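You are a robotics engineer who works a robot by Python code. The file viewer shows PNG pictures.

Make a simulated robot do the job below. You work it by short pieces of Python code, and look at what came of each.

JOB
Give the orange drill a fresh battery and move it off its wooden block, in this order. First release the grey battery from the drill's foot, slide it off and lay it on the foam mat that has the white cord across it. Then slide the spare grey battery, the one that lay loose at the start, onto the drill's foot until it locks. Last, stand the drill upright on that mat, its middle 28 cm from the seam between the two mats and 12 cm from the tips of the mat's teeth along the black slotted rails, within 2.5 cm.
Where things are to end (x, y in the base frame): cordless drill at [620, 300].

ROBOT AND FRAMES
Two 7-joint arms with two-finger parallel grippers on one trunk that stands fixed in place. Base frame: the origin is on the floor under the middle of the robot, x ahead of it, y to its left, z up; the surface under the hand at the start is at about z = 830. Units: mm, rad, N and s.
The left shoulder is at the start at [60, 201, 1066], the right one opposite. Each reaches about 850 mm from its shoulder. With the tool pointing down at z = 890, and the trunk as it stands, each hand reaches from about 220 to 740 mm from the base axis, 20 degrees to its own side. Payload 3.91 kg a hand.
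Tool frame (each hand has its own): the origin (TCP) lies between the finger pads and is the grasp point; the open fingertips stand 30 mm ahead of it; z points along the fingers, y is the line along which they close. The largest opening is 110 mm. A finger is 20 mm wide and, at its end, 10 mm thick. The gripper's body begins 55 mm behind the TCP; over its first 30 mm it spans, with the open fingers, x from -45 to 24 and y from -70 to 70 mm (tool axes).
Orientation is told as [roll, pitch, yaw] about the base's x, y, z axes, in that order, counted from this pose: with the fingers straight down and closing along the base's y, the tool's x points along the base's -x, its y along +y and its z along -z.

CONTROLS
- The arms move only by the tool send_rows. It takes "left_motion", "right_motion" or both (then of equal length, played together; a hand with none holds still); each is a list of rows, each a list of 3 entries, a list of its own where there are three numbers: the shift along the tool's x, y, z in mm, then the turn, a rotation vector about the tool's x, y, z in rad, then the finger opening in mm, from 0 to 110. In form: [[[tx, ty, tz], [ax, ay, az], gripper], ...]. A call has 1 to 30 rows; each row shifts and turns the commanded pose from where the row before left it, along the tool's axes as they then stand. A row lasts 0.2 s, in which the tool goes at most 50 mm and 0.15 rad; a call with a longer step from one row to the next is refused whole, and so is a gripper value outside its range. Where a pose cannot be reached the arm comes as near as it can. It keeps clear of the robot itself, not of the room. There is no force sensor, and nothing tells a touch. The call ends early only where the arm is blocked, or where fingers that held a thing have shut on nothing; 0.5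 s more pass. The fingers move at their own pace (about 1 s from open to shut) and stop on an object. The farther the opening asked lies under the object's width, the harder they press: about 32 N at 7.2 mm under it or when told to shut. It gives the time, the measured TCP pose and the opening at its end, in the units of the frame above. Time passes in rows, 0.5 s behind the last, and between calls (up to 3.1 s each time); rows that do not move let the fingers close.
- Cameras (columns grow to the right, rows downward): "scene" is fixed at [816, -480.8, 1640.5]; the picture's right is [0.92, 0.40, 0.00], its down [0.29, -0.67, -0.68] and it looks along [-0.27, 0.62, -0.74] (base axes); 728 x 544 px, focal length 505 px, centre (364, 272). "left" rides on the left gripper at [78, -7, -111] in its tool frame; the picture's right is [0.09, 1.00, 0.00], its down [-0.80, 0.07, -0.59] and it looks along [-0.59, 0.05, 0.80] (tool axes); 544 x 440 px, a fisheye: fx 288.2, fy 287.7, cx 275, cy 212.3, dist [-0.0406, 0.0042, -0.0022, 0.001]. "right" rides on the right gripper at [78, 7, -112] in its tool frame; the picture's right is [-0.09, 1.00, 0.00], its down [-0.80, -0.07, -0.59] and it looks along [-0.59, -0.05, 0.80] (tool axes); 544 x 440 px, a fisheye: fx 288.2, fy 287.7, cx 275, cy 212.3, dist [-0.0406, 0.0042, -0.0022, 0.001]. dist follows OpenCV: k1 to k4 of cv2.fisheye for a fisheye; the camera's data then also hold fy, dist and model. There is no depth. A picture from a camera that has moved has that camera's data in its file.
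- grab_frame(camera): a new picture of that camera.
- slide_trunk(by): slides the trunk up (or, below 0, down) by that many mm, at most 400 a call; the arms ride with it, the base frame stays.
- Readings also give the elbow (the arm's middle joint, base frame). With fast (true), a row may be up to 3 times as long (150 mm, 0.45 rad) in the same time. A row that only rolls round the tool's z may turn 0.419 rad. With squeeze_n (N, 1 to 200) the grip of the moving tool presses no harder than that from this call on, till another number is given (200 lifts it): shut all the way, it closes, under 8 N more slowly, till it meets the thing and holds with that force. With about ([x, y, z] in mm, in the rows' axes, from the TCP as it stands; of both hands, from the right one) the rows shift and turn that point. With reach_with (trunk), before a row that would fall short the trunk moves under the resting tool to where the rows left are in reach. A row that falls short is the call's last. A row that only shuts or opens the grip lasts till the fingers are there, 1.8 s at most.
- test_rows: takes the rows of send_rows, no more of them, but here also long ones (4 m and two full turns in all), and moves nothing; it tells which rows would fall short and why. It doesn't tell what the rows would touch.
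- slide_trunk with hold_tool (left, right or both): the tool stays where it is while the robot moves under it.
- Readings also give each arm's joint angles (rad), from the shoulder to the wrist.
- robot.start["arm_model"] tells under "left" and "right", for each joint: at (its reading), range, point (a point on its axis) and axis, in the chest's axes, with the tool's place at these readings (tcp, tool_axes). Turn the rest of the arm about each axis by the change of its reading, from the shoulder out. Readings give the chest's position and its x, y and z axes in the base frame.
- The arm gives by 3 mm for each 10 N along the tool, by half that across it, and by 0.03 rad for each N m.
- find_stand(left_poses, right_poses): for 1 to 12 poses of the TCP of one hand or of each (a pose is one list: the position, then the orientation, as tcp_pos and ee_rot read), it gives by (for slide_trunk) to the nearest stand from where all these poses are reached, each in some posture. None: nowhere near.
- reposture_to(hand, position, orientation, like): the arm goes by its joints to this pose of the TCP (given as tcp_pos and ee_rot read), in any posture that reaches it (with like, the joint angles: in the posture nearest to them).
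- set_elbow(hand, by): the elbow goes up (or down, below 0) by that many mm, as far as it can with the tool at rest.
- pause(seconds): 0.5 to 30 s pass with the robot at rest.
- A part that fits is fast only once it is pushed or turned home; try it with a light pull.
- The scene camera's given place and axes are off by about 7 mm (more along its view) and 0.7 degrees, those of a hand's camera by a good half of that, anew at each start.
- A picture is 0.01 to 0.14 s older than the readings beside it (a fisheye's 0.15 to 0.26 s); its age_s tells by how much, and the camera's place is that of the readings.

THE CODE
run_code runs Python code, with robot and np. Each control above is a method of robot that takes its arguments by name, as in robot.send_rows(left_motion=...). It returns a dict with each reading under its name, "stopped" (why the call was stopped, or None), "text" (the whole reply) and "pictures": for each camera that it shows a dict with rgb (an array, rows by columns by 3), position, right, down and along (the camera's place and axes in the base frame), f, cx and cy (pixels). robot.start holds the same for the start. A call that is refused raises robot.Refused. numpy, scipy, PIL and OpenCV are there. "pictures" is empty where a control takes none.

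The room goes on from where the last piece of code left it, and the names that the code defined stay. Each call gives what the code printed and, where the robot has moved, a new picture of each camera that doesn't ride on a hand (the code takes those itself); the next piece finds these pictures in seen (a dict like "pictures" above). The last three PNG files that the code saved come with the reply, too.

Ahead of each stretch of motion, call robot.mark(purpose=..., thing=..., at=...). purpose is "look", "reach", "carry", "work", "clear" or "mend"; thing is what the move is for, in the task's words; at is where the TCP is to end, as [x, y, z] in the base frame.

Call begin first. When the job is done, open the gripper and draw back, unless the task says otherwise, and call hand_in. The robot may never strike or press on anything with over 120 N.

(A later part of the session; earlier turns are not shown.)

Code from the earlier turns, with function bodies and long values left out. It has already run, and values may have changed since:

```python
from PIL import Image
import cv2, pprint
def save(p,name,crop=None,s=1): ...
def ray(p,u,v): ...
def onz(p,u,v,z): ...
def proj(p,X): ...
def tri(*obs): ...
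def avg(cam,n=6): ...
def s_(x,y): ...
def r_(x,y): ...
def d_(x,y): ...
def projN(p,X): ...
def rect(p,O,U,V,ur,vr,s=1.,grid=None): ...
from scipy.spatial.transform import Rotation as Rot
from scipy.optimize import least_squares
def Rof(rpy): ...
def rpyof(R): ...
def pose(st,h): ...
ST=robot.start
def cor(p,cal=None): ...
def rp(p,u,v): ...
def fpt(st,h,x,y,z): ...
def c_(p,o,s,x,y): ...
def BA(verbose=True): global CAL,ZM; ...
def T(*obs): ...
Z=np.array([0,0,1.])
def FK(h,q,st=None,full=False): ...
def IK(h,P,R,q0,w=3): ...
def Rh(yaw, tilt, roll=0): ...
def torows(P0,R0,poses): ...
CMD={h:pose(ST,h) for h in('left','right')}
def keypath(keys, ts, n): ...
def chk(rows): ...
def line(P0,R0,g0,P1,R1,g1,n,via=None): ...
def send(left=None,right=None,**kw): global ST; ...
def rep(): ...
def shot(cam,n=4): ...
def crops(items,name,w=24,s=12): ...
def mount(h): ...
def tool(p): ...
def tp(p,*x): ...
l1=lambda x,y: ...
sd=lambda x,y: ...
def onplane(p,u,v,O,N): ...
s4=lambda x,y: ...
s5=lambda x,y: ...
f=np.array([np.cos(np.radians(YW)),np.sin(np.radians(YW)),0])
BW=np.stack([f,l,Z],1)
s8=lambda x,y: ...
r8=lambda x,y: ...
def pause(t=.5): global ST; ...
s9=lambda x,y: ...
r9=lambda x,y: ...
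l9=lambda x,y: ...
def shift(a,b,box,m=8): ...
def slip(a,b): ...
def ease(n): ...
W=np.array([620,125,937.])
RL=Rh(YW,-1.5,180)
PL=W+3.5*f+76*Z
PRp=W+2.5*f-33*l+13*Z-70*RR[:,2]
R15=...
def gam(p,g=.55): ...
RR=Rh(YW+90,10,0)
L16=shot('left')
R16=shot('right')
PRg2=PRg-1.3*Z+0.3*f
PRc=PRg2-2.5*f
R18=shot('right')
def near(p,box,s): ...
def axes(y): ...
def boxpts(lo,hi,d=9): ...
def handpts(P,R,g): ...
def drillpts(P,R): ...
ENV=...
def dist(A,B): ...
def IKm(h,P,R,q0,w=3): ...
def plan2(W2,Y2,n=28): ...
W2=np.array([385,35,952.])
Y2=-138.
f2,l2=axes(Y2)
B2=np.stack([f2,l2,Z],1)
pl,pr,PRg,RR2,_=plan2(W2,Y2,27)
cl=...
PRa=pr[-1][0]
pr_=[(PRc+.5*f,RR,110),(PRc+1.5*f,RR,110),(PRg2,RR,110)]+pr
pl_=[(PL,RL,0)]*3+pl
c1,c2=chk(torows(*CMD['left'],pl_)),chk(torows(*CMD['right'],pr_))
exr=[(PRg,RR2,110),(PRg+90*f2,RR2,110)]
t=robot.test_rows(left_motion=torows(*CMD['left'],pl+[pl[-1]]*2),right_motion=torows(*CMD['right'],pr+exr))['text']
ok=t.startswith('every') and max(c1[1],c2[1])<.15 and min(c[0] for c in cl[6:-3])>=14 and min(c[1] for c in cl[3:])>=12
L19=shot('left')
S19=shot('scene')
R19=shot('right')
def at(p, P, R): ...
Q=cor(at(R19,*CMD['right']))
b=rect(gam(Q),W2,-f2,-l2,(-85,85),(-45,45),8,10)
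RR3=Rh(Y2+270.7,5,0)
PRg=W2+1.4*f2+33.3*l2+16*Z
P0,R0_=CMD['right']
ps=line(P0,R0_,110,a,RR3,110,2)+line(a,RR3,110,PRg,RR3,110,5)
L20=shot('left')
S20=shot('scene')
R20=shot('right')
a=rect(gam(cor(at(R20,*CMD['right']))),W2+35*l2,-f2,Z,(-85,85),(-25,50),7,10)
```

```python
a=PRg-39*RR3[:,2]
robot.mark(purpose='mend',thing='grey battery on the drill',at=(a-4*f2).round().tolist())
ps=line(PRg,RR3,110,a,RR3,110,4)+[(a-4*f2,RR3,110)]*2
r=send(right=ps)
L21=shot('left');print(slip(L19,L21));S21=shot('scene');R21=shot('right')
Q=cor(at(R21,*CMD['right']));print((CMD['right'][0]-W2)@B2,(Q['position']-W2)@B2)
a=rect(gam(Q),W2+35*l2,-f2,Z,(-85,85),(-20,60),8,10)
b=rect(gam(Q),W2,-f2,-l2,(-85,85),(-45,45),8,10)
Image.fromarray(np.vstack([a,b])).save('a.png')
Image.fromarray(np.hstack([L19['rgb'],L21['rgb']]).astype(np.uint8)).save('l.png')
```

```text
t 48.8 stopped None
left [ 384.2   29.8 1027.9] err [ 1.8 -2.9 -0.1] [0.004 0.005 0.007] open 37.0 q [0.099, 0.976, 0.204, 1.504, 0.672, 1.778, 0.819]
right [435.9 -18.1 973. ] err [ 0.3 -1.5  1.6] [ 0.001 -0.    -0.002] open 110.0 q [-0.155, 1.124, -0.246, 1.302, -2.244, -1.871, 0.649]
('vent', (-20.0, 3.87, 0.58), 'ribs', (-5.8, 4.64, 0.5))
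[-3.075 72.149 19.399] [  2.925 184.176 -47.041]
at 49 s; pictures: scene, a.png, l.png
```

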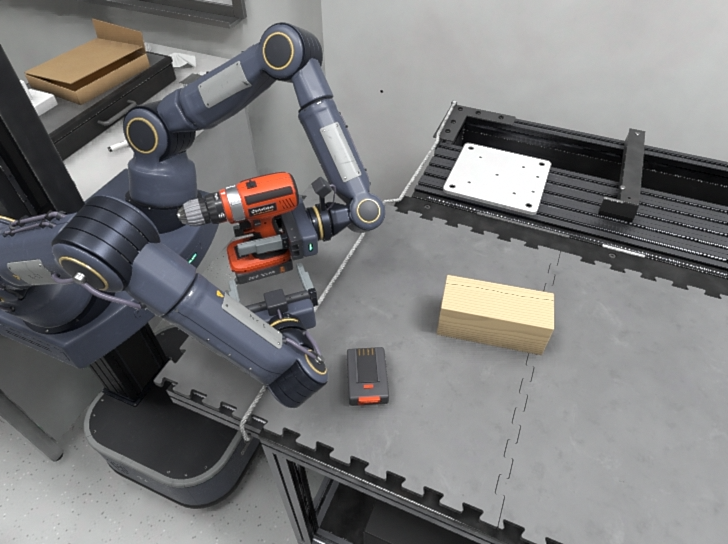

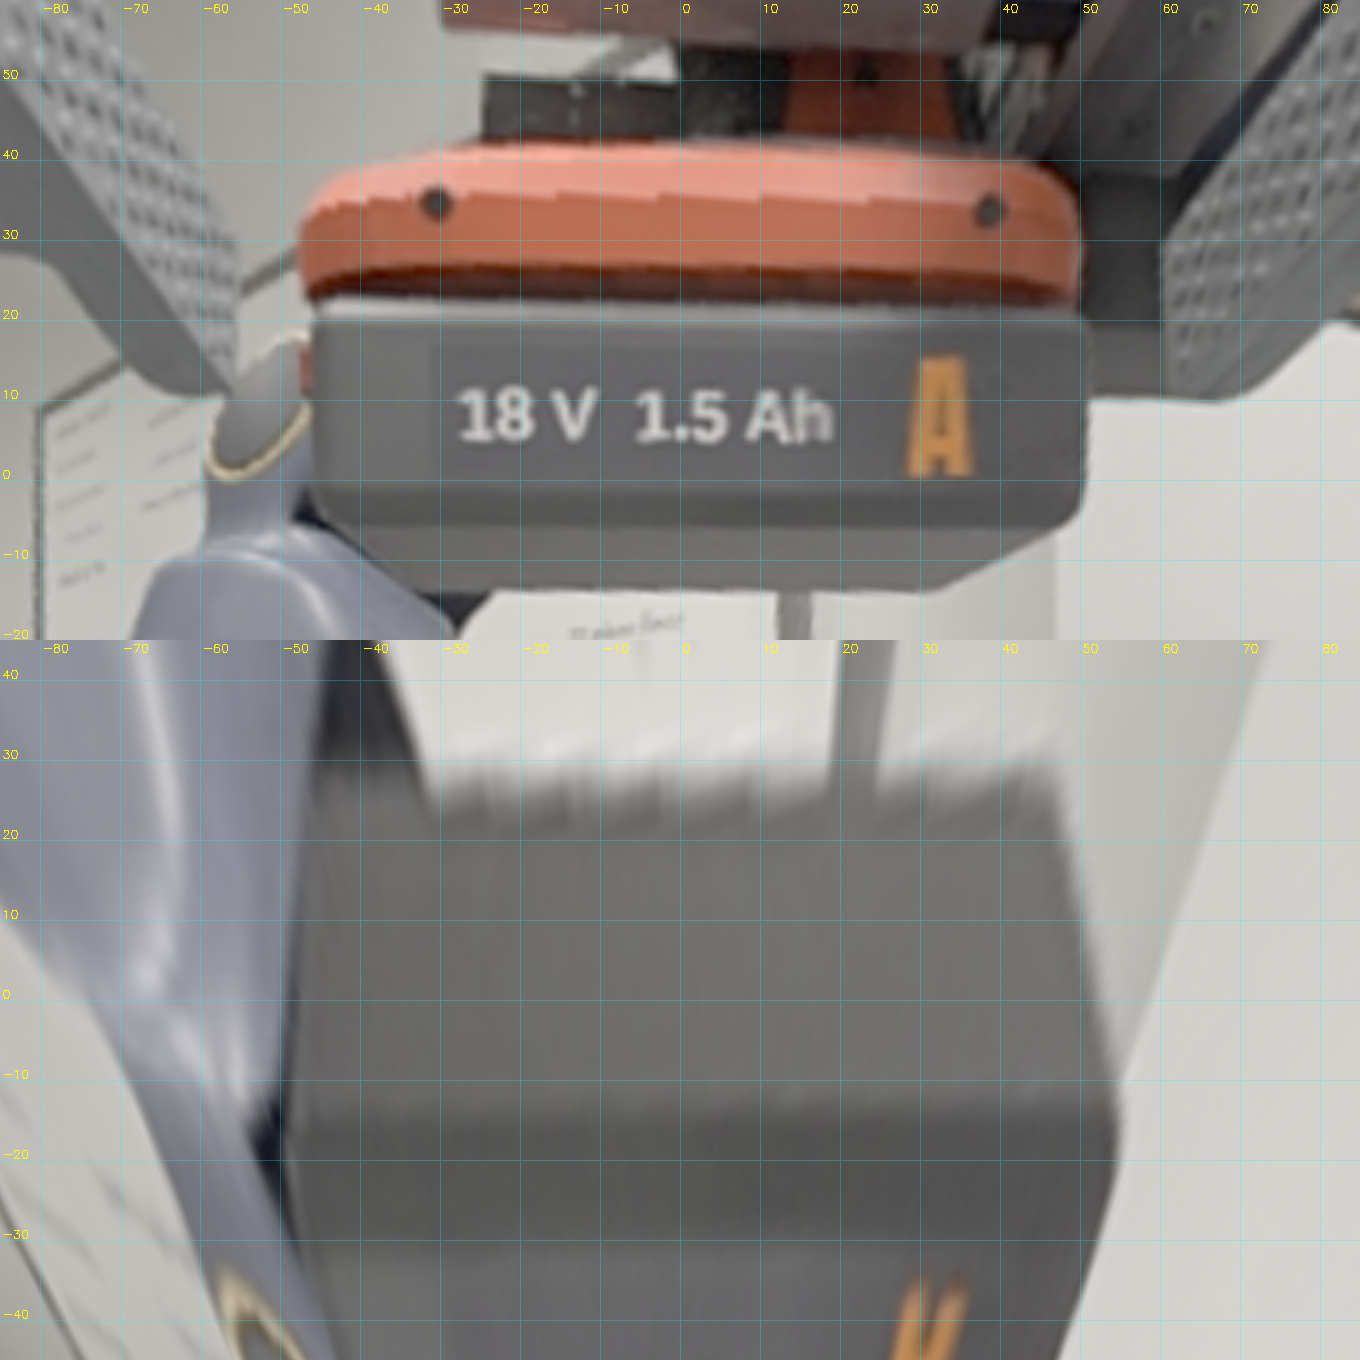

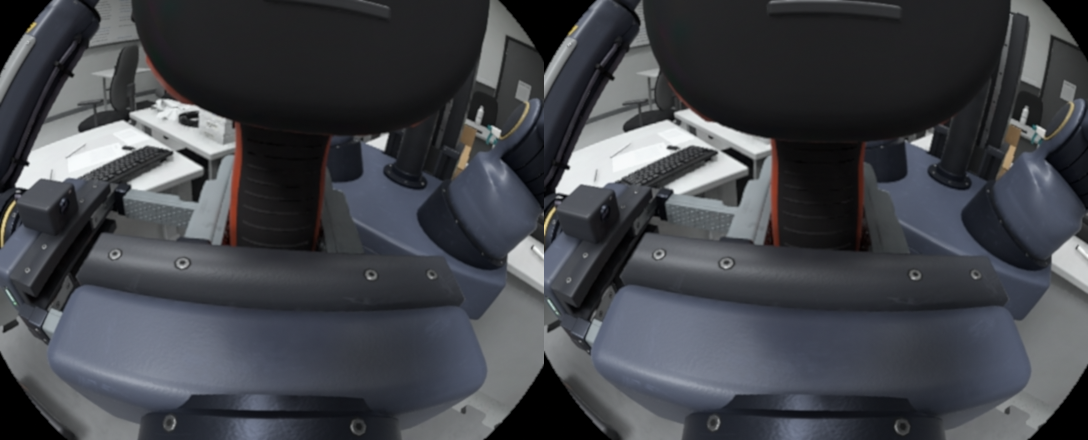

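```python
from scipy.ndimage import map_coordinates, gaussian_filter
def silh(O,R,dims,cam,n=9):
    L_,Wd,H,r=dims;h=np.array([L_/2-r,Wd/2-r,H/2-r]);c=R.T@(cam-O)-[0,0,H/2];out=[]
    for ax in range(3):
        i,j=[k for k in range(3) if k!=ax]
        for si in(-1,1):
            for sj in(-1,1):
                e=np.array([si*h[i],sj*h[j]]);d=c[[i,j]]-e;D=np.linalg.norm(d);a0=np.arctan2(d[1],d[0]);da=np.arccos(r/D)
                for sg in(-1,1):
                    nn=np.array([np.cos(a0+sg*da),np.sin(a0+sg*da)])
                    vis=nn[0]*si>=0 and nn[1]*sj>=0
                    m=n if ax<2 else 5
                    for t in np.linspace(-.92,.92,m):
                        X=np.zeros(3);X[ax]=t*h[ax];X[[i,j]]=e+r*nn;N=np.zeros(3);N[[i,j]]=nn
                        out.append((O+R@(X+[0,0,H/2]),R@N,vis,X[2]>h[2]+.1))
    return [np.array(x) for x in zip(*out)]
def edges(p,X,N,rng=4):
    g=np.log(gaussian_filter(np.float32(p['rgb']),(.5,.5,0))+60);uv=projN(p,X);nn=projN(p,X+N*.5)-uv;nn/=np.linalg.norm(nn,axis=1)[:,None]
    lin=gaussian_filter(np.float32(p['rgb']),(.5,.5,0))
    ts=np.arange(-rng,rng+.01,.1);out=[];st=[]
    for u,n_ in zip(uv,nn):
        tn=np.array([-n_[1],n_[0]]);pr=0
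        for o in(-1.5,0,1.5):
            q=u+o*tn+ts[:,None]*n_
            v=lambda qq:np.stack([map_coordinates(lin[...,c],[qq[:,1],qq[:,0]],order=1,mode='nearest') for c in range(3)],1)
            pr=pr+v(q+.8*n_)-v(q-.8*n_)
        m=np.linalg.norm(pr,axis=1)/3;k=m.argmax();w=np.clip(m-.7*m[k],0,None)*(abs(ts-ts[k])<1.5);out.append(u+(w@ts)/w.sum()*n_ if w.sum()>0 else u);st.append(m[k] if 2<k<len(ts)-3 else 0)
    return np.array(out),nn,np.array(st)
def fitbat(p,O,R,dims,top=False,free=(0,1,2,3,4,5),rngs=(6,4,2.5,2),fd=()):
    dims=np.array(dims,float)
    for rng in rngs:
        X,N,vis,tp_=silh(O,R,dims,p['position']);m=vis&(top|~tp_)
        e,nn,st=edges(p,X[m],N[m],rng);w=np.clip(st/25,0,1)*(st>8)
        def un(x):
            v=np.zeros(6);v[list(free)]=x[:len(free)];d=dims.copy();d[list(fd)]+=x[len(free):];return O+R@v[:3],R@Rot.from_rotvec(v[3:]/100).as_matrix(),d
        def res(x): return np.r_[w*((projN(p,silh(*un(x),p['position'])[0][m])-e)*nn).sum(1),.03*x]
        s=least_squares(res,np.zeros(len(free)+len(fd)),loss='cauchy',f_scale=.5);O,R,dims=un(s.x)
    return O,R,dims,np.median(abs(s.fun[:m.sum()][w>0])),(e,w)
def over(p,O,R,dims,ew,box,s=5):
    im=np.array(Image.fromarray(np.uint8(gam(p)['rgb'])).crop(box).resize(((box[2]-box[0])*s,(box[3]-box[1])*s),Image.BICUBIC))
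    X,N,vis,_=silh(O,R,dims,p['position'])
    for u in projN(p,X[vis]): cv2.circle(im,tuple(np.int32((u-box[:2]+.5)*s)),2,(0,255,0),-1)
    for u,w in zip(*ew):
        if w>0: cv2.circle(im,tuple(np.int32((u-box[:2]+.5)*s)),4,(255,0,255),1)
    return im
def show(O,R,W_,B_): return ((O-W_)@B_).round(2),Rot.from_matrix(B_.T@R).as_rotvec(degrees=True).round(2)
DIM=(100,68,28,4)
Q15=cor(at(R15,PRp,Rh(27,8,0)));Q16=cor(at(R16,W+np.array([2,-64.408,20.072])@BW.T,Rh(27,10,0)));Q18=cor(at(R18,PRc,Rh(27,10,0)));Q19=cor(at(R19,PRa,RR2));Q21=Q
ims=[]
for q,W_,B_,O0,r0 in((Q15,W,BW,[-1,1,0],[0,0,0]),(Q16,W,BW,[-.5,1,-1],[0,0,0]),(Q18,W,BW,[-1,1,0],[0,0,0]),(Q19,W2,B2,[-1.5,1.5,-.7],[0,0,.7]),(Q21,W2,B2,[-2.5,-3,-1],[-5,0,0]),(cor(at(R20,PRg,RR3)),W2,B2,[0,-32,-1],[-7,-1,6])):
    O,R,d,e,ew=fitbat(q,W_+B_@O0,B_@Rot.from_rotvec(r0,degrees=True).as_matrix(),DIM)
    print(show(O,R,W_,B_),d,round(e,2));ims.append(over(q,O,R,d,ew,(150,100,400,240),3))
Image.fromarray(np.vstack([np.hstack(ims[i:i+2]) for i in(0,2,4)])).save('a.png')
print((PRc-W)@BW)
```

```text
(array([-1.04, -4.31, -0.51]), array([-0.48,  0.09,  0.62])) [100.  68.  28.   4.] 0.05
(array([-0.52, -0.67, -1.75]), array([-0.78,  0.18,  0.62])) [100.  68.  28.   4.] 0.07
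(array([-0.49, -2.26, -0.89]), array([ 0.28, -0.19,  0.21])) [100.  68.  28.   4.] 0.13
(array([-0.7 ,  6.62, -2.02]), array([-0.65, -0.01,  0.34])) [100.  68.  28.   4.] 0.12
(array([-1.16,  1.8 , -2.58]), array([-4.97,  0.28,  1.51])) [100.  68.  28.   4.] 0.1
(array([  2.39, -25.79,  -2.37]), array([-6.36,  0.3 ,  6.83])) [100.  68.  28.   4.] 0.08
[ -0.2 -26.   12. ]
at 49 s; pictures: a.png
```

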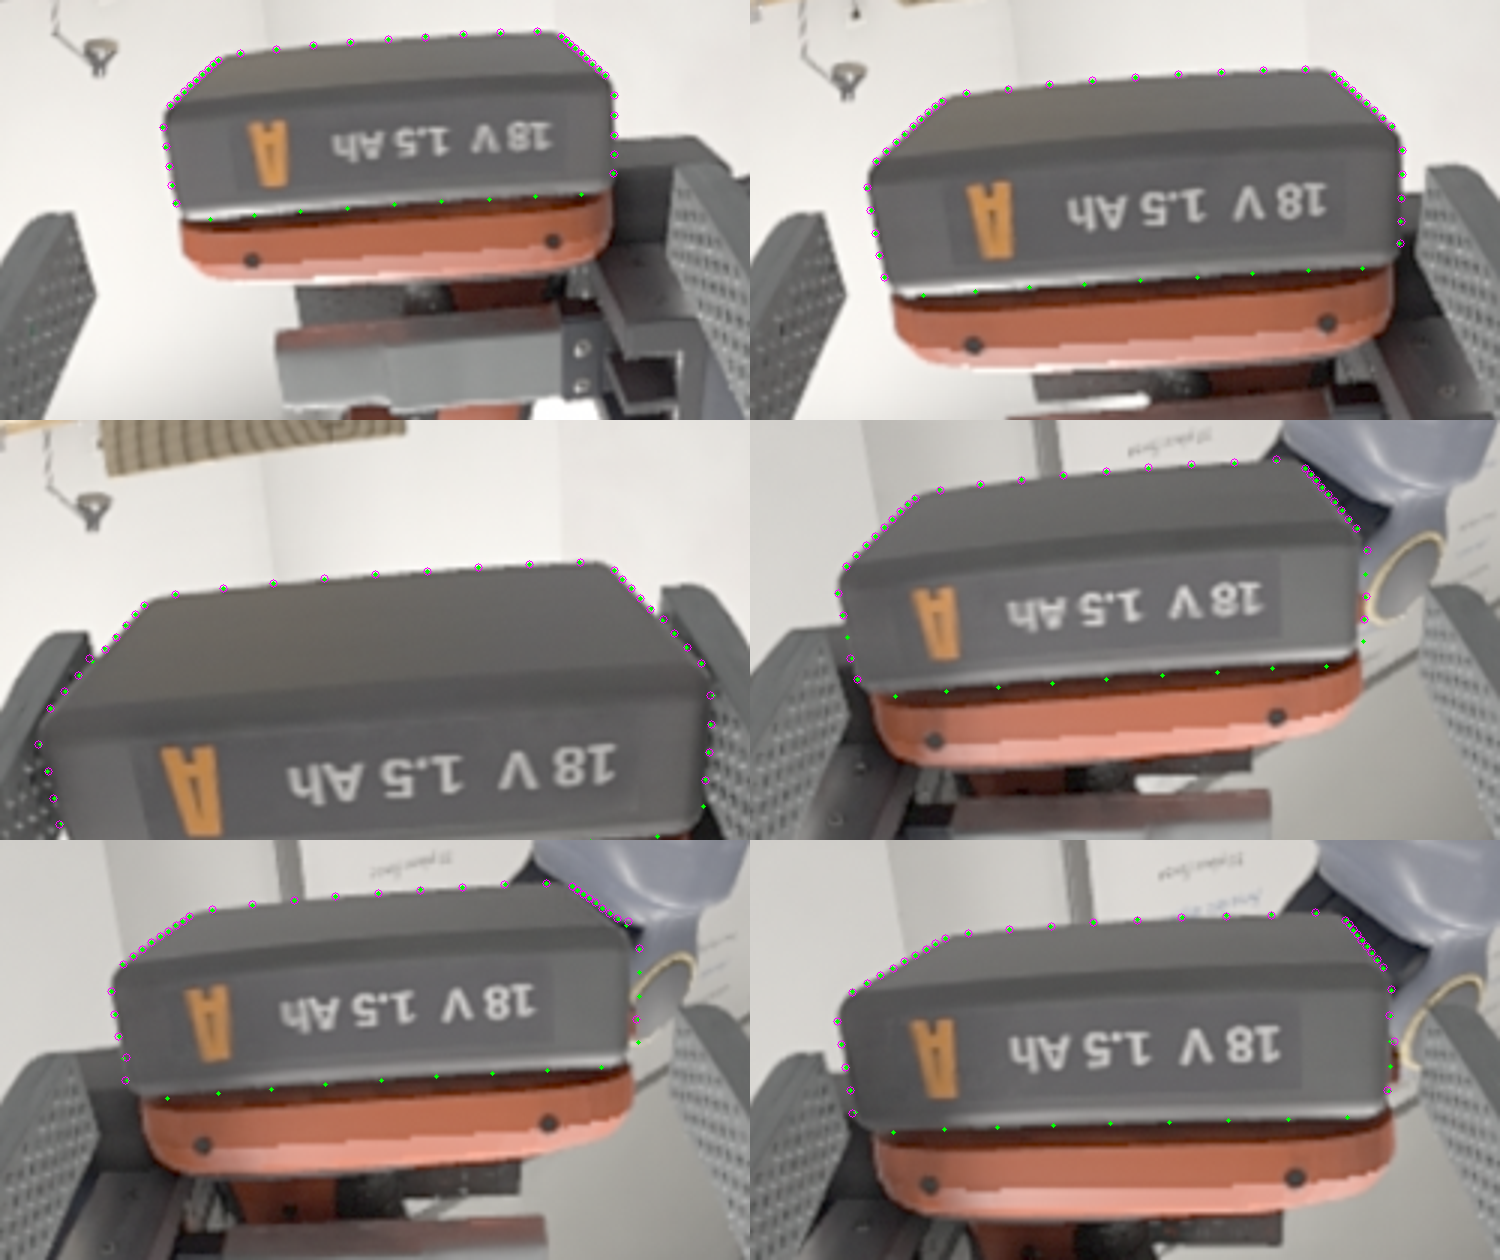

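```python
Q20=cor(at(R20,PRg,RR3));O20,Rb20=O,R
FEAT=[((22,34,14),(11,6)),((-5,34,14),(14,6)),((-31,34,14),(7,9)),((34.5,37,39),(4,3.2)),((-36.5,37,39),(4,3.2))]
def feats(p,O,R,ref,F,m=5):
    out=[];s=6
    for c,(a,b) in F:
        c=np.array(c,float)
        t=rect(ref[0],ref[1]+ref[2]@c,ref[2][:,0],ref[2][:,2],(-a,a),(-b,b),s).astype(np.float32)
        im=rect(p,O+R@c,R[:,0],R[:,2],(-a-m,a+m),(-b-m,b+m),s).astype(np.float32)
        M=cv2.matchTemplate(im,t,cv2.TM_CCOEFF_NORMED);_,v,_,(x,y)=cv2.minMaxLoc(M)
        if v>.7: out.append((c,proj(p,O+R@(c+[x/s-m,0,m-y/s]))))
    return out
def fitbat2(p,O,R,F=FEAT):
    for rng in(None,2.5,2,1.5):
        ft=feats(p,O,R,(Q20,O20,Rb20),F)
        X,N,vis,tp_=silh(O,R,DIM,p['position']);m=vis&~tp_
        e,nn,st=edges(p,X[m],N[m],rng or 2);w=np.clip(st/25,0,1)*(st>8)*(rng is not None)
        un=lambda v:(O+R@v[:3],R@Rot.from_rotvec(v[3:]/100).as_matrix())
        def res(x):
            o,r_=un(x);return np.r_[w*((projN(p,silh(o,r_,DIM,p['position'])[0][m])-e)*nn).sum(1),np.tile(np.concatenate([proj(p,o+r_@c)-uv for c,uv in ft]),4),x*([.03]*3+[.03 if rng else 1]*3)]
        s=least_squares(res,np.zeros(6),loss='cauchy' if rng else 'linear',f_scale=.5);O,R=un(s.x)
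    print('nfeat',len(ft),'res',np.abs(s.fun[m.sum():m.sum()+2*len(ft)]).max().round(2))
    return O,R,(e,w)
ims=[]
for q,O0,r0 in((Q19,[-1.5,3,-1],[0,0,.7]),(Q21,[-2.5,-3,-1],[-5,0,1])):
    O,R,ew=fitbat2(q,W2+B2@O0,B2@Rot.from_rotvec(r0,degrees=True).as_matrix());print(show(O,R,W2,B2));ims.append(over(q,O,R,DIM,ew,(150,100,400,240),4))
O21,Rb21=O,R
Image.fromarray(np.vstack(ims)).save('a.png')
Image.fromarray(np.vstack([rect(gam(Q20),O20+Rb20[:,1]*k,-Rb20[:,0],Rb20[:,2],(-70,70),(-5,45),8,5) for k in(34,17)])).save('b.png')
```

```text
nfeat 5 res 0.61
(array([-1.26,  4.88, -2.02]), array([-1.06,  0.5 ,  0.77]))
nfeat 5 res 0.45
(array([-1.65,  0.17, -2.17]), array([-4.66,  0.44,  2.63]))
at 49 s; pictures: a.png, b.png
```

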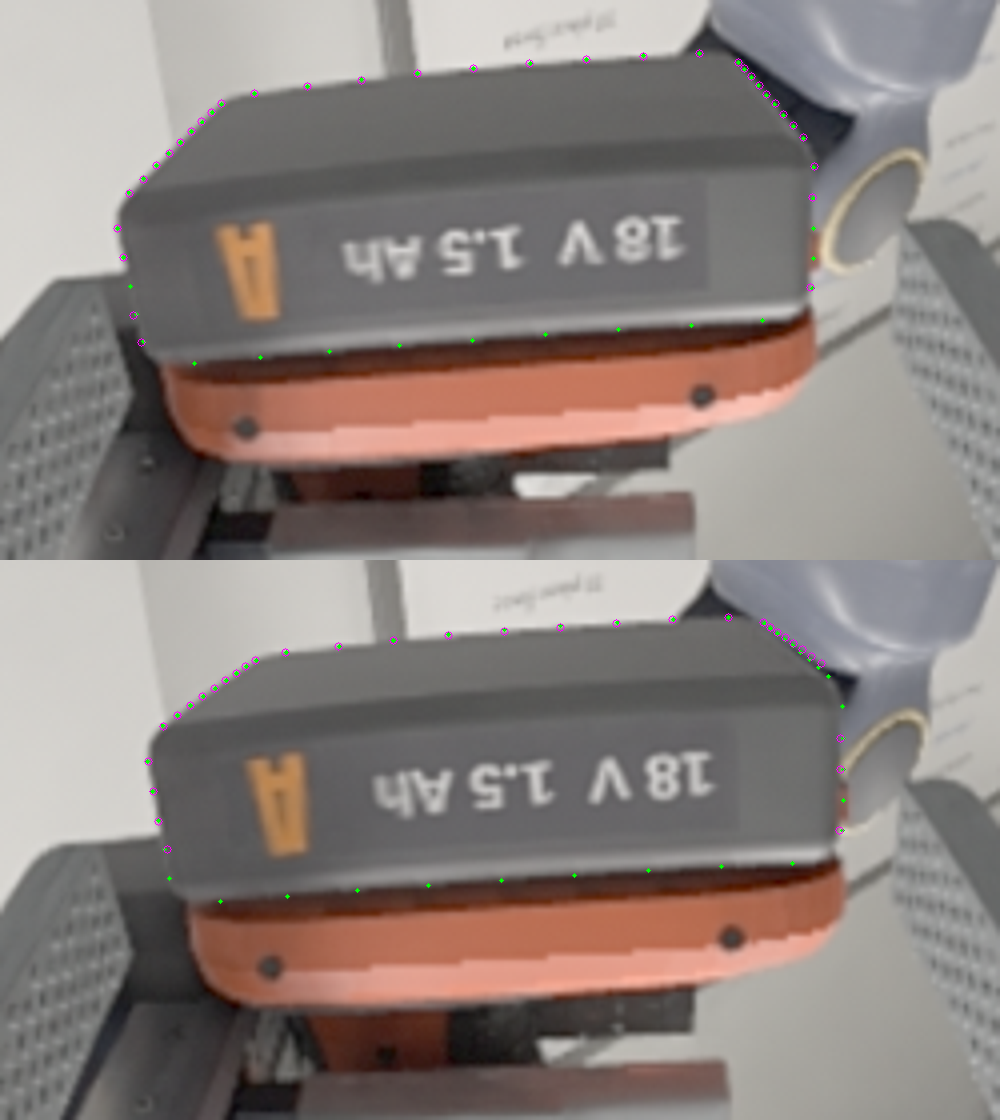

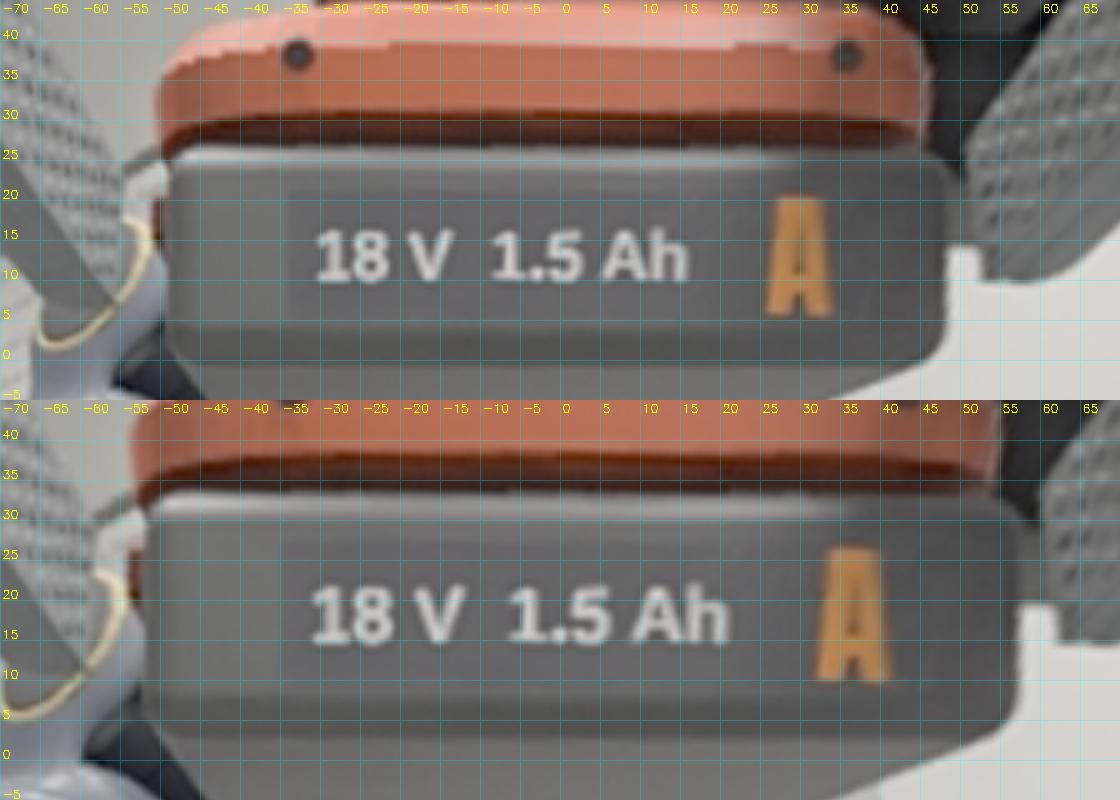

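```python
Rrel=B2.T@Rh(Y2+270,5,0)
def bp(O,R,fx,back,z=16.2): Rt=R@Rrel;return O+R@np.array([fx,33.3,z])-back*Rt[:,2],Rt
PRg,RR4=bp(O21,Rb21,3.4,0)
robot.mark(purpose='reach',thing='grey battery on the drill',at=PRg.round().tolist())
ps=line(*CMD['right'],110,*bp(O21,Rb21,-1,35),110,2)+[(*bp(O21,Rb21,-1,29),110),(*bp(O21,Rb21,-.5,25),110),(*bp(O21,Rb21,2,23),110),(*bp(O21,Rb21,3.0,22),110),(*bp(O21,Rb21,3.0,22),110)]
print(chk(torows(*CMD['right'],ps)))
r=send(right=ps)
L22=shot('left');print(slip(L21,L22));S22=shot('scene');R22=shot('right')
Q22=cor(at(R22,*CMD['right']));O22,Rb22,ew=fitbat2(Q22,O21,Rb21);print(show(O22,Rb22,O21,Rb21))
Image.fromarray(np.vstack([rect(gam(Q22),O22+Rb22[:,1]*k,-Rb22[:,0],Rb22[:,2],(-70,70),(-10,45),8,5) for k in(34,24)])).save('b.png')
Image.fromarray(rect(gam(cor(S22),.8),O22+Rb22[:,2]*25,-Rb22[:,0],-Rb22[:,1],(-90,90),(-80,60),6,10)).save('s.png')
```

```text
(np.float64(5.9999999999999885), np.float64(0.04420999424663703))
t 50.3 stopped None
left [ 384.    29.9 1027.9] err [ 1.6 -2.8 -0.1] [0.004 0.005 0.008] open 37.0 q [0.099, 0.974, 0.204, 1.504, 0.672, 1.778, 0.82]
right [423.2  -7.1 963.8] err [-0.6 -0.7  0.4] [-0.001 -0.004 -0.002] open 110.0 q [-0.11, 1.166, -0.147, 1.307, -2.274, -1.866, 0.646]
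('vent', (-1.09, -0.14, 0.18), 'ribs', (-0.03, 0.02, 0.93))
nfeat 5 res 0.87
(array([ 0.6 , -2.07, -0.63]), array([-0.2 , -0.25, -0.79]))
at 50 s; pictures: scene, b.png, s.png
```

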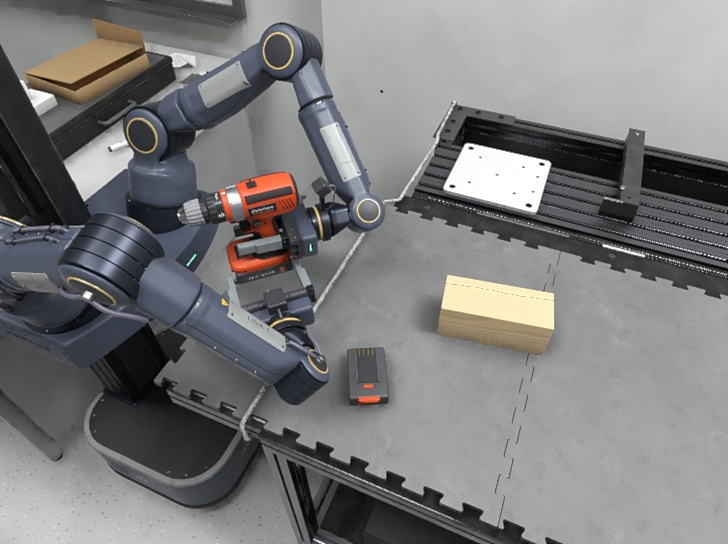

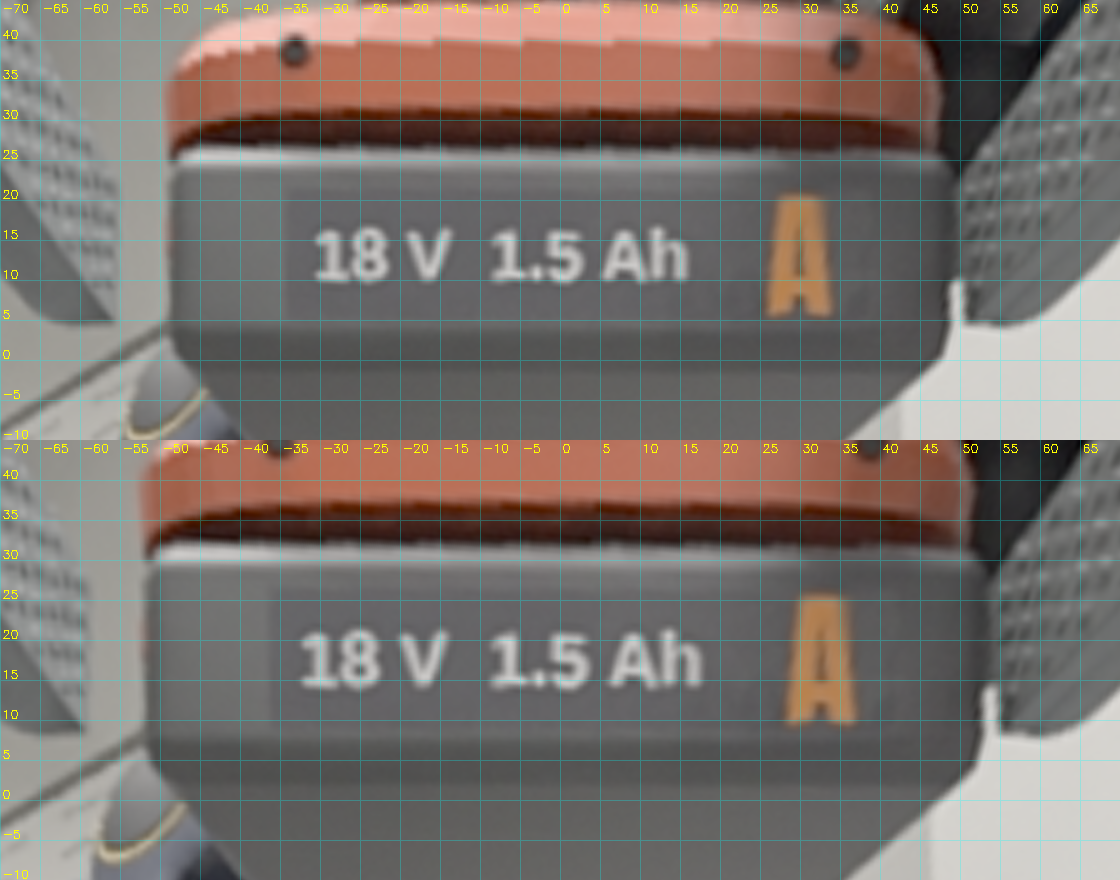

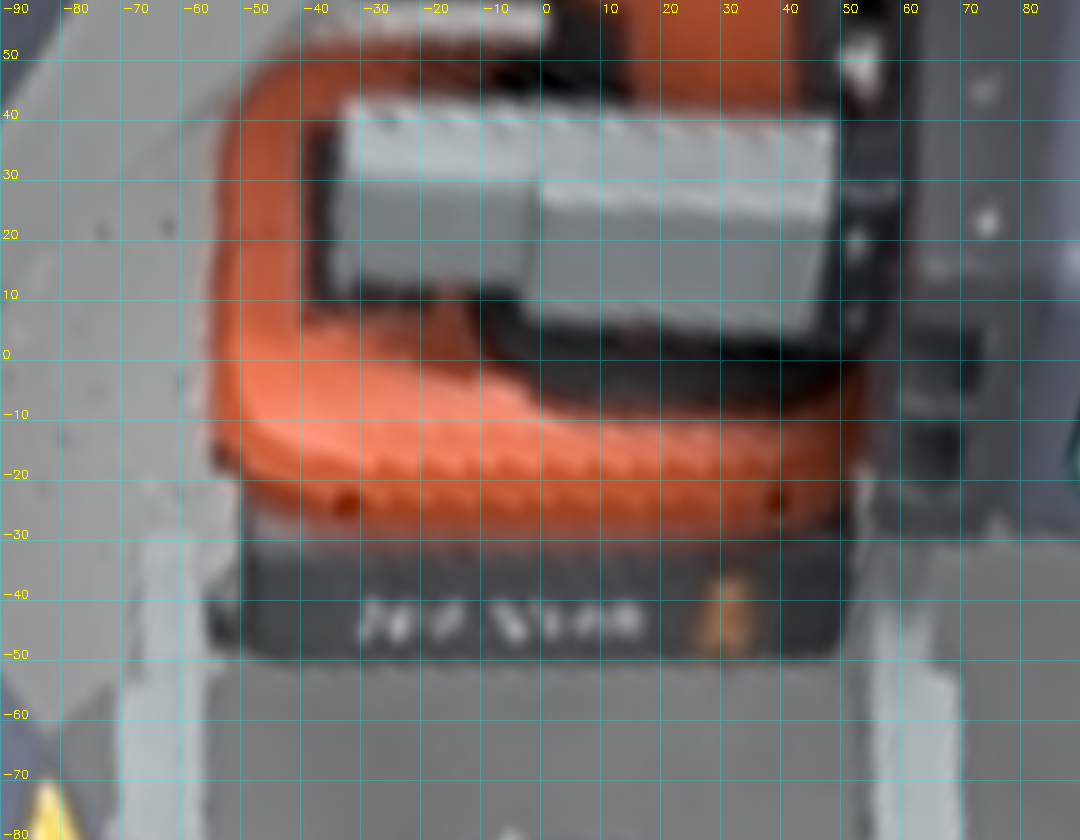

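```python
def dev(h): return float(np.linalg.norm(pose(ST,h)[0]-CMD[h][0]))
Rb=Rb21@Rot.from_rotvec([-.1,-.15,-.6],degrees=True).as_matrix();Ob=O22
PRg,RR4=bp(Ob,Rb,3.4,0,16.0)
mid=bp(Ob,Rb,3.4,10,16.0)[0]
r=send(right=[(*bp(Ob,Rb,3.4,20,16.0),110),(*bp(Ob,Rb,3.4,15,16.0),110),(mid,RR4,110)])
if dev('right')<2.2:
    r=send(right=line(mid,RR4,110,PRg,RR4,110,2))
    L23=shot('left');print(slip(L22,L23))
    if dev('right')<2.2:
        PRc=bp(Ob,Rb,1.2,0,16.0)[0]
        robot.mark(purpose='work',thing='release button of the grey battery',at=PRc.round().tolist())
        r=send(right=[(PRg+(PRc-PRg)*k,RR4,80) for k in(.15,.55,1,1,1)])
L24=shot('left');print(slip(L22,L24));S24=shot('scene');R24=shot('right')
Q24=cor(at(R24,*CMD['right']));O24,Rb24,ew=fitbat2(Q24,Ob,Rb,FEAT[:3]);print(show(O24,Rb24,Ob,Rb))
Image.fromarray(np.vstack([rect(gam(Q24),O24+Rb24[:,1]*k,-Rb24[:,0],Rb24[:,2],(-70,70),(-20,45),8,5) for k in(34,)])).save('b.png')
Image.fromarray(rect(gam(cor(S24),.8),O24+Rb24[:,2]*25,-Rb24[:,0],-Rb24[:,1],(-90,90),(-80,60),6,10)).save('s.png')
```

```text
t 51.3 stopped None
left [ 383.7   29.7 1028. ] err [ 1.3 -3.   0. ] [0.004 0.008 0.011] open 36.8 q [0.101, 0.974, 0.204, 1.506, 0.675, 1.778, 0.82]
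right [413.7   1.7 965.3] err [ 0.8 -0.9  2.7] [-0.004  0.003 -0.003] open 110.0 q [-0.124, 1.152, -0.145, 1.361, -2.26, -1.829, 0.635]
('vent', (5.18, -4.64, 0.12), 'ribs', (-0.17, 1.27, 0.73))
nfeat 3 res 0.34
(array([ 0.87, -2.29, -0.07]), array([-0.04, -0.69, -0.52]))
at 51 s; pictures: scene, b.png, s.png
```

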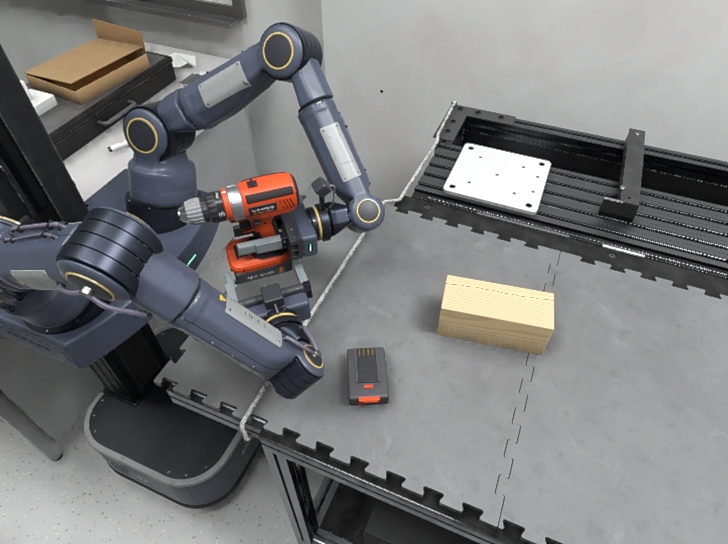

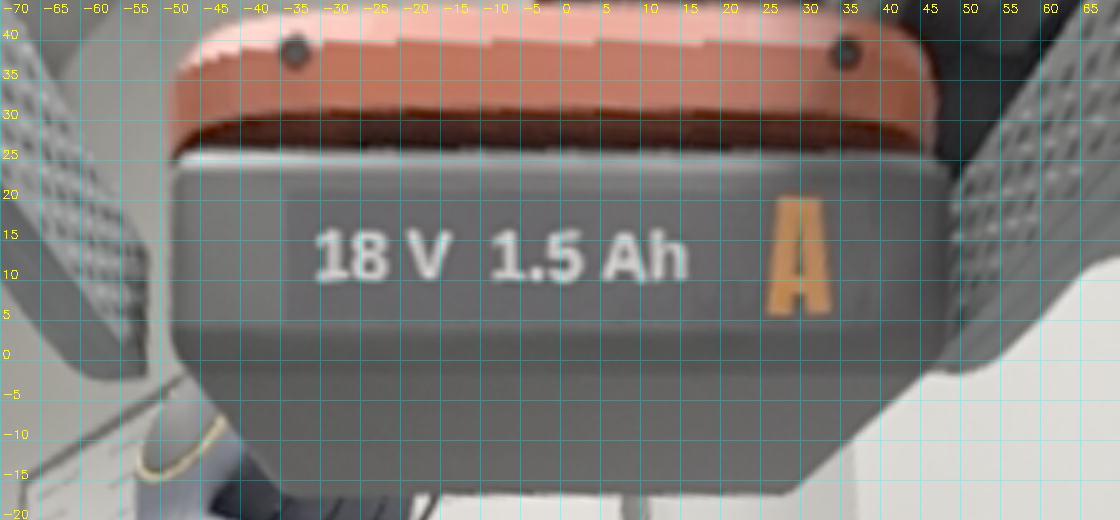

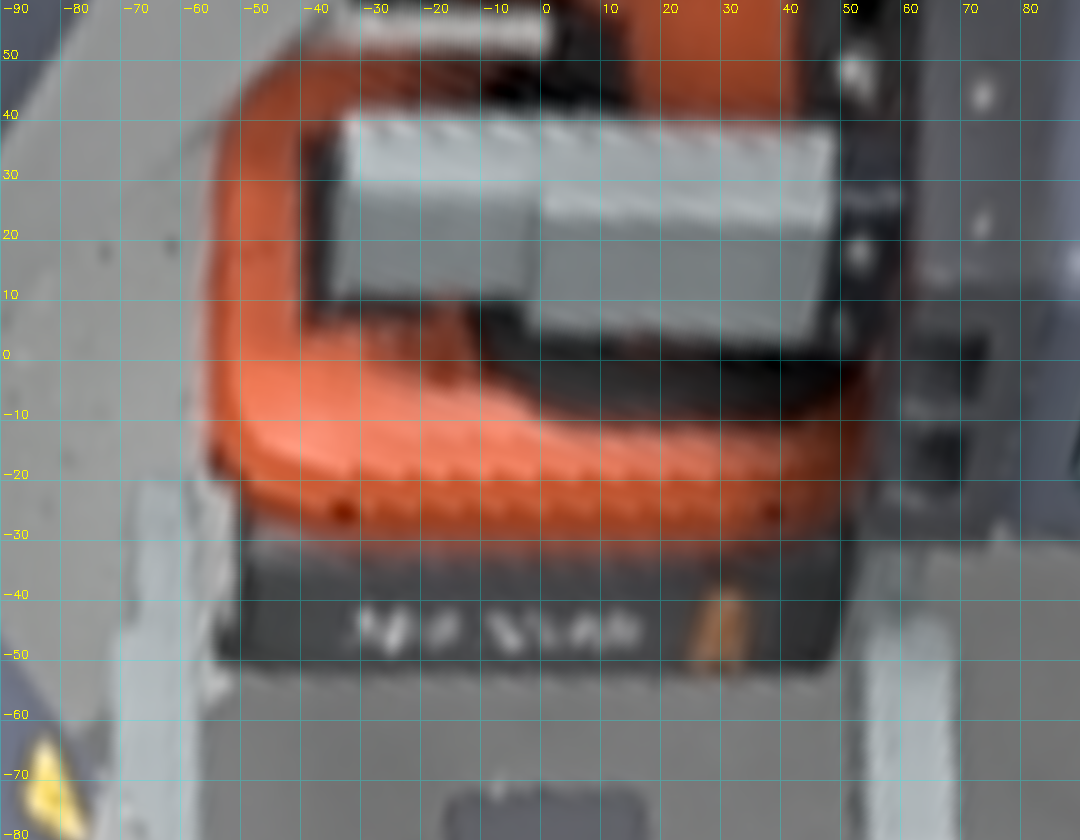

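```python
robot.mark(purpose='reach',thing='grey battery on the drill',at=PRg.round().tolist())
r=send(right=line(mid,RR4,110,PRg,RR4,110,3))
lag=(CMD['right'][0]-pose(ST,'right')[0])@RR4[:,2];print('lag',lag)
L23=shot('left');print(slip(L22,L23))
if lag<2.2:
    PRc=bp(Ob,Rb,1.0,0,16.0)[0]
    robot.mark(purpose='work',thing='release button of the grey battery',at=PRc.round().tolist())
    r=send(right=[(PRg+(PRc-PRg)*k,RR4,80) for k in(.25,.7,1,1,1)])
L24=shot('left');print(slip(L22,L24));S24=shot('scene');R24=shot('right')
Q24=cor(at(R24,*CMD['right']));O24,Rb24,ew=fitbat2(Q24,Ob,Rb,FEAT[:3]);print(show(O24,Rb24,Ob,Rb))
Image.fromarray(np.vstack([rect(gam(Q24),O24+Rb24[:,1]*k,-Rb24[:,0],Rb24[:,2],(-70,70),(-20,45),8,5) for k in(34,)])).save('b.png')
Image.fromarray(rect(gam(cor(S24),.8),O24+Rb24[:,2]*25,-Rb24[:,0],-Rb24[:,1],(-90,90),(-80,60),6,10)).save('s.png')
```

```text
t 52.2 stopped None
left [ 383.9   29.9 1027.9] err [ 1.5 -2.8 -0.1] [0.004 0.006 0.01 ] open 36.0 q [0.101, 0.974, 0.204, 1.506, 0.674, 1.778, 0.82]
right [406.3   9.3 963. ] err [ 0.4 -0.5  0.5] [-0.003  0.003 -0.004] open 110.0 q [-0.14, 1.147, -0.14, 1.391, -2.253, -1.805, 0.625]
lag 0.6548303620888363
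('vent', (11.09, 6.81, 0.08), 'ribs', (1.13, 2.34, 0.69))
t 53.8 stopped None
left [ 383.7   29.5 1028.1] err [ 1.3 -3.2  0.1] [0.005 0.006 0.008] open 35.9 q [0.099, 0.974, 0.204, 1.506, 0.674, 1.778, 0.82]
right [407.8  11.  962.6] err [ 0.2 -0.5  0.1] [-0.005 -0.005 -0.006] open 104.3 q [-0.141, 1.147, -0.14, 1.384, -2.251, -1.803, 0.627]
('vent', (-12.3, -8.83, 0.08), 'ribs', (2.1, 2.92, 0.65))
nfeat 3 res 0.21
(array([ 1.16,  3.26, -0.68]), array([ 1.98, -1.06, -0.51]))
at 54 s; pictures: scene, b.png, s.png
```

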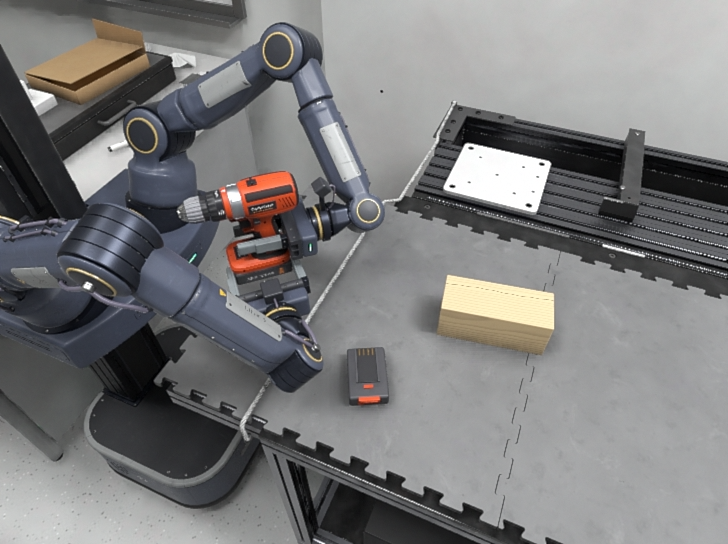

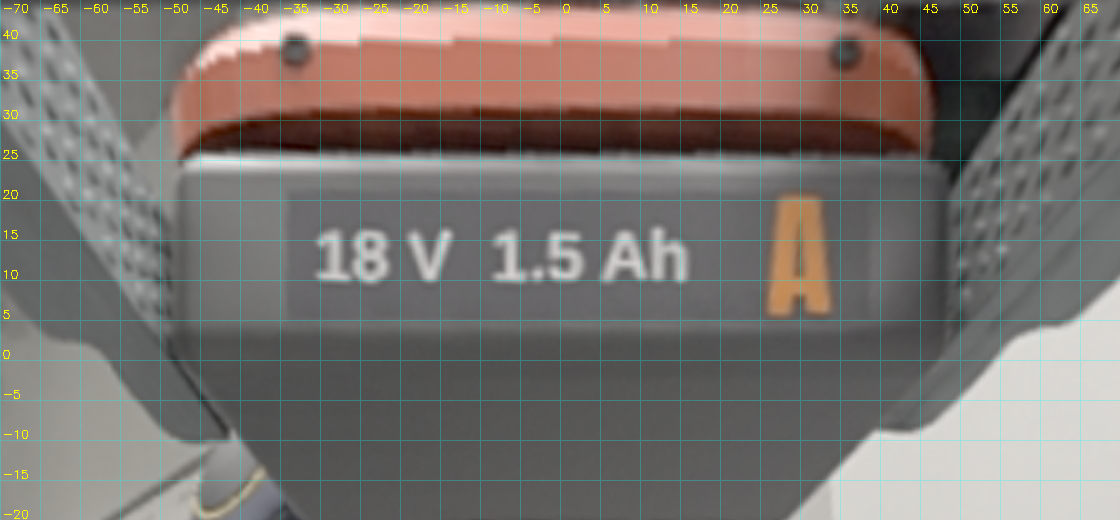

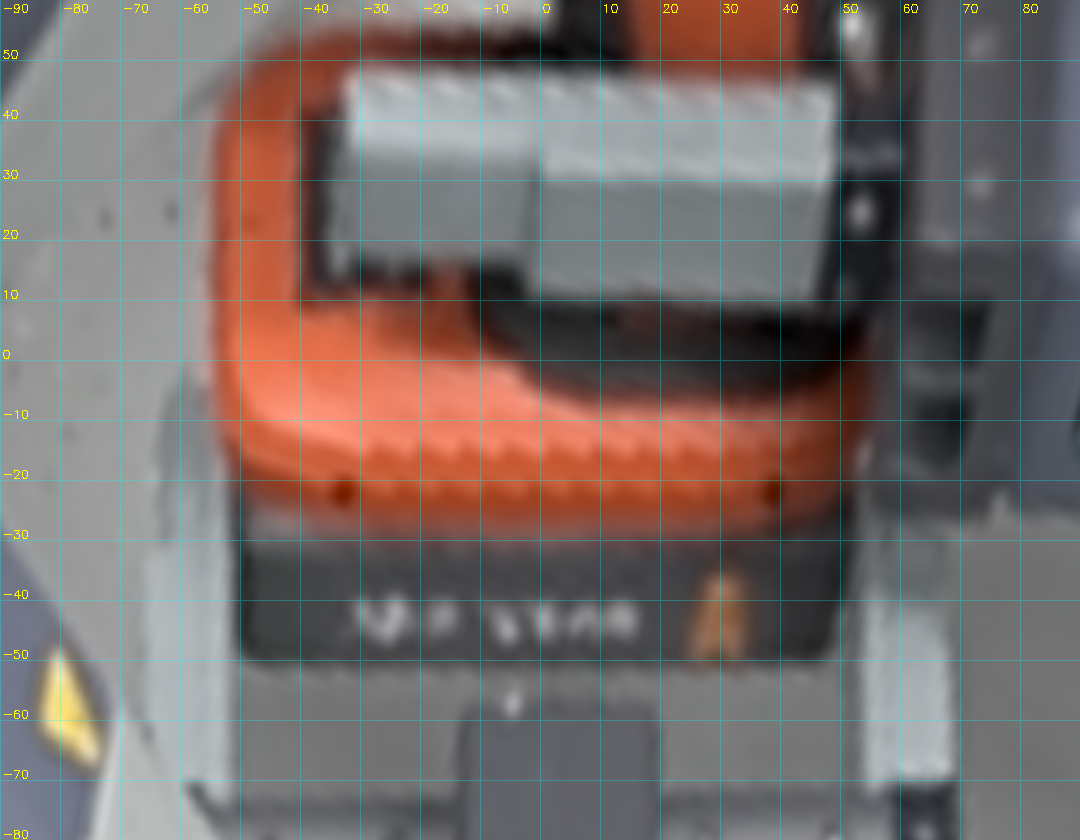

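```python
print(show(O24,Rb24,W2,B2))
fs=Rb24[:,0]*.6+Rb[:,0]*.4;fs/=np.linalg.norm(fs)
robot.mark(purpose='work',thing='grey battery on the drill',at=(PRc+85*fs).round().tolist())
r=send(right=line(PRc,RR4,80,PRc+6*fs,RR4,80,4))
L25=shot('left');print(slip(L24,L25));S25=shot('scene');R25=shot('right')
def held(p,name='b.png',ur=(-70,130)):
    q=cor(at(p,PRc,RR4));Image.fromarray(rect(gam(q),O24+Rb24[:,1]*34,-Rb24[:,0],Rb24[:,2],ur,(-25,50),6,10)).save(name)
held(R25)
Image.fromarray(np.hstack([L24['rgb'],L25['rgb']]).astype(np.uint8)).save('l.png')
```

```text
(array([ 0.08,  1.31, -3.59]), array([-2.77, -0.78,  1.57]))
t 54.8 stopped None
left [ 381.3   28.5 1027.7] err [-1.1 -4.2 -0.3] [0.002 0.01  0.005] open 35.9 q [0.098, 0.976, 0.208, 1.511, 0.675, 1.777, 0.82]
right [406.6   7.1 963.9] err [ 3.3 -0.3  1.3] [-0.009  0.001 -0.011] open 104.3 q [-0.138, 1.138, -0.143, 1.401, -2.251, -1.798, 0.623]
('vent', (0.66, 1.01, 0.98), 'ribs', (-0.06, 0.14, 0.85))
at 55 s; pictures: scene, b.png, l.png
```

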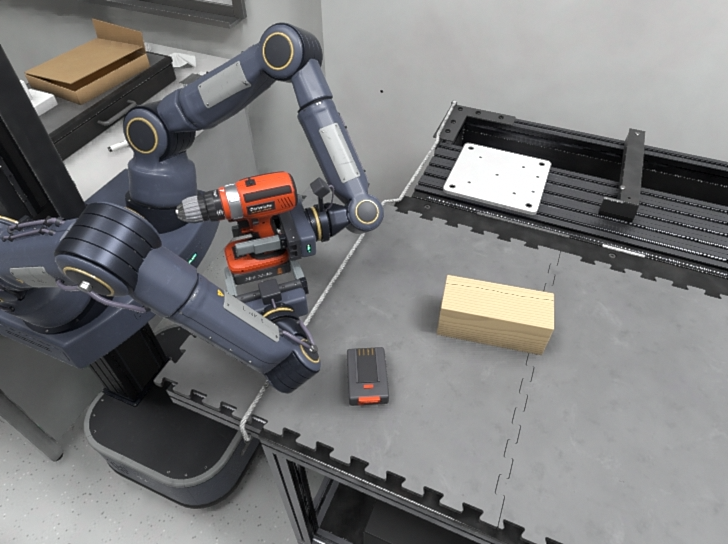

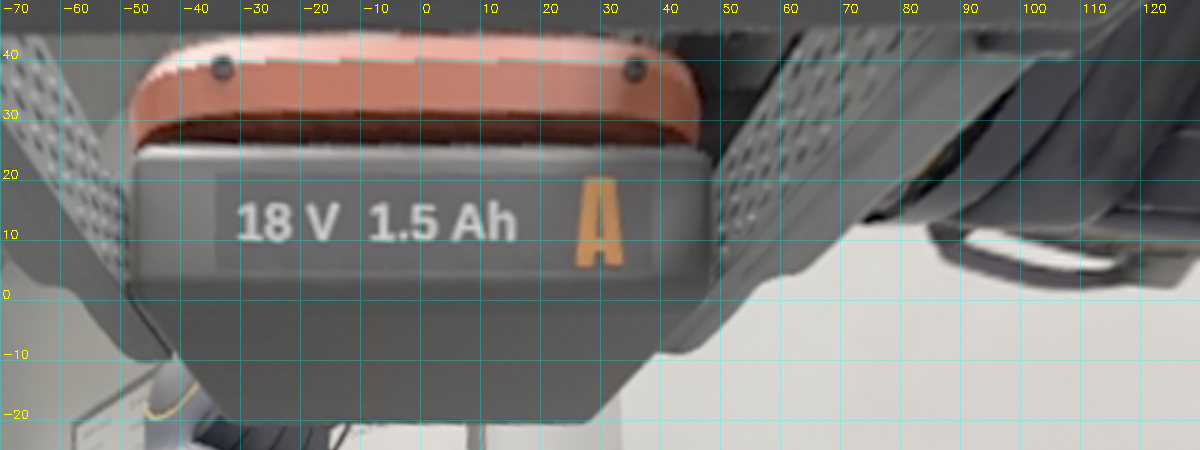

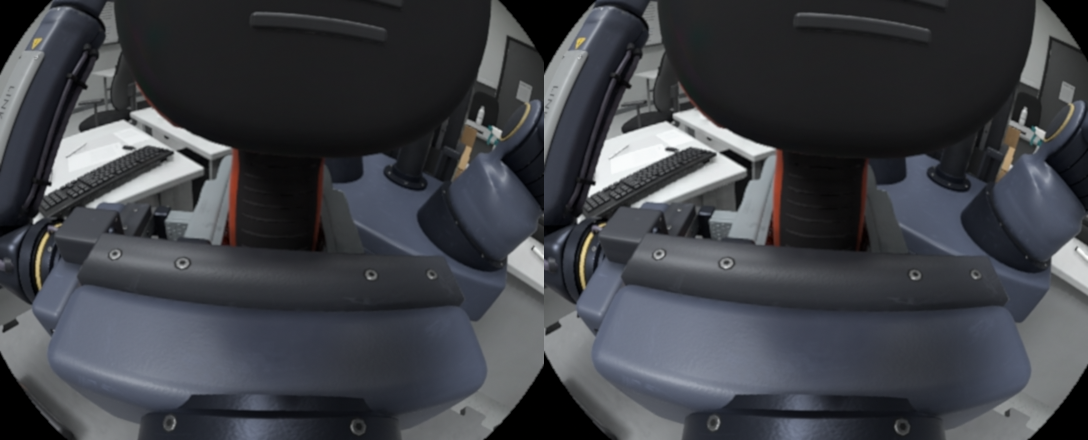

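```python
r=send(right=line(PRc+6*fs,RR4,80,PRc+11*fs,RR4,80,3))
L26=shot('left');print(slip(L24,L26));S26=shot('scene');R26=shot('right');held(R26)
```

```text
t 55.6 stopped None
left [ 378.7   26.6 1027.6] err [-3.7 -6.1 -0.4] [ 0.001  0.015 -0.001] open 35.9 q [0.094, 0.977, 0.208, 1.515, 0.677, 1.775, 0.82]
right [402.7   6.3 965.4] err [3.  2.4 2.8] [-0.015  0.009 -0.013] open 104.3 q [-0.136, 1.133, -0.147, 1.419, -2.251, -1.794, 0.621]
('vent', (-0.77, 3.0, 0.97), 'ribs', (0.67, 0.9, 0.68))
at 56 s; pictures: scene, b.png
```

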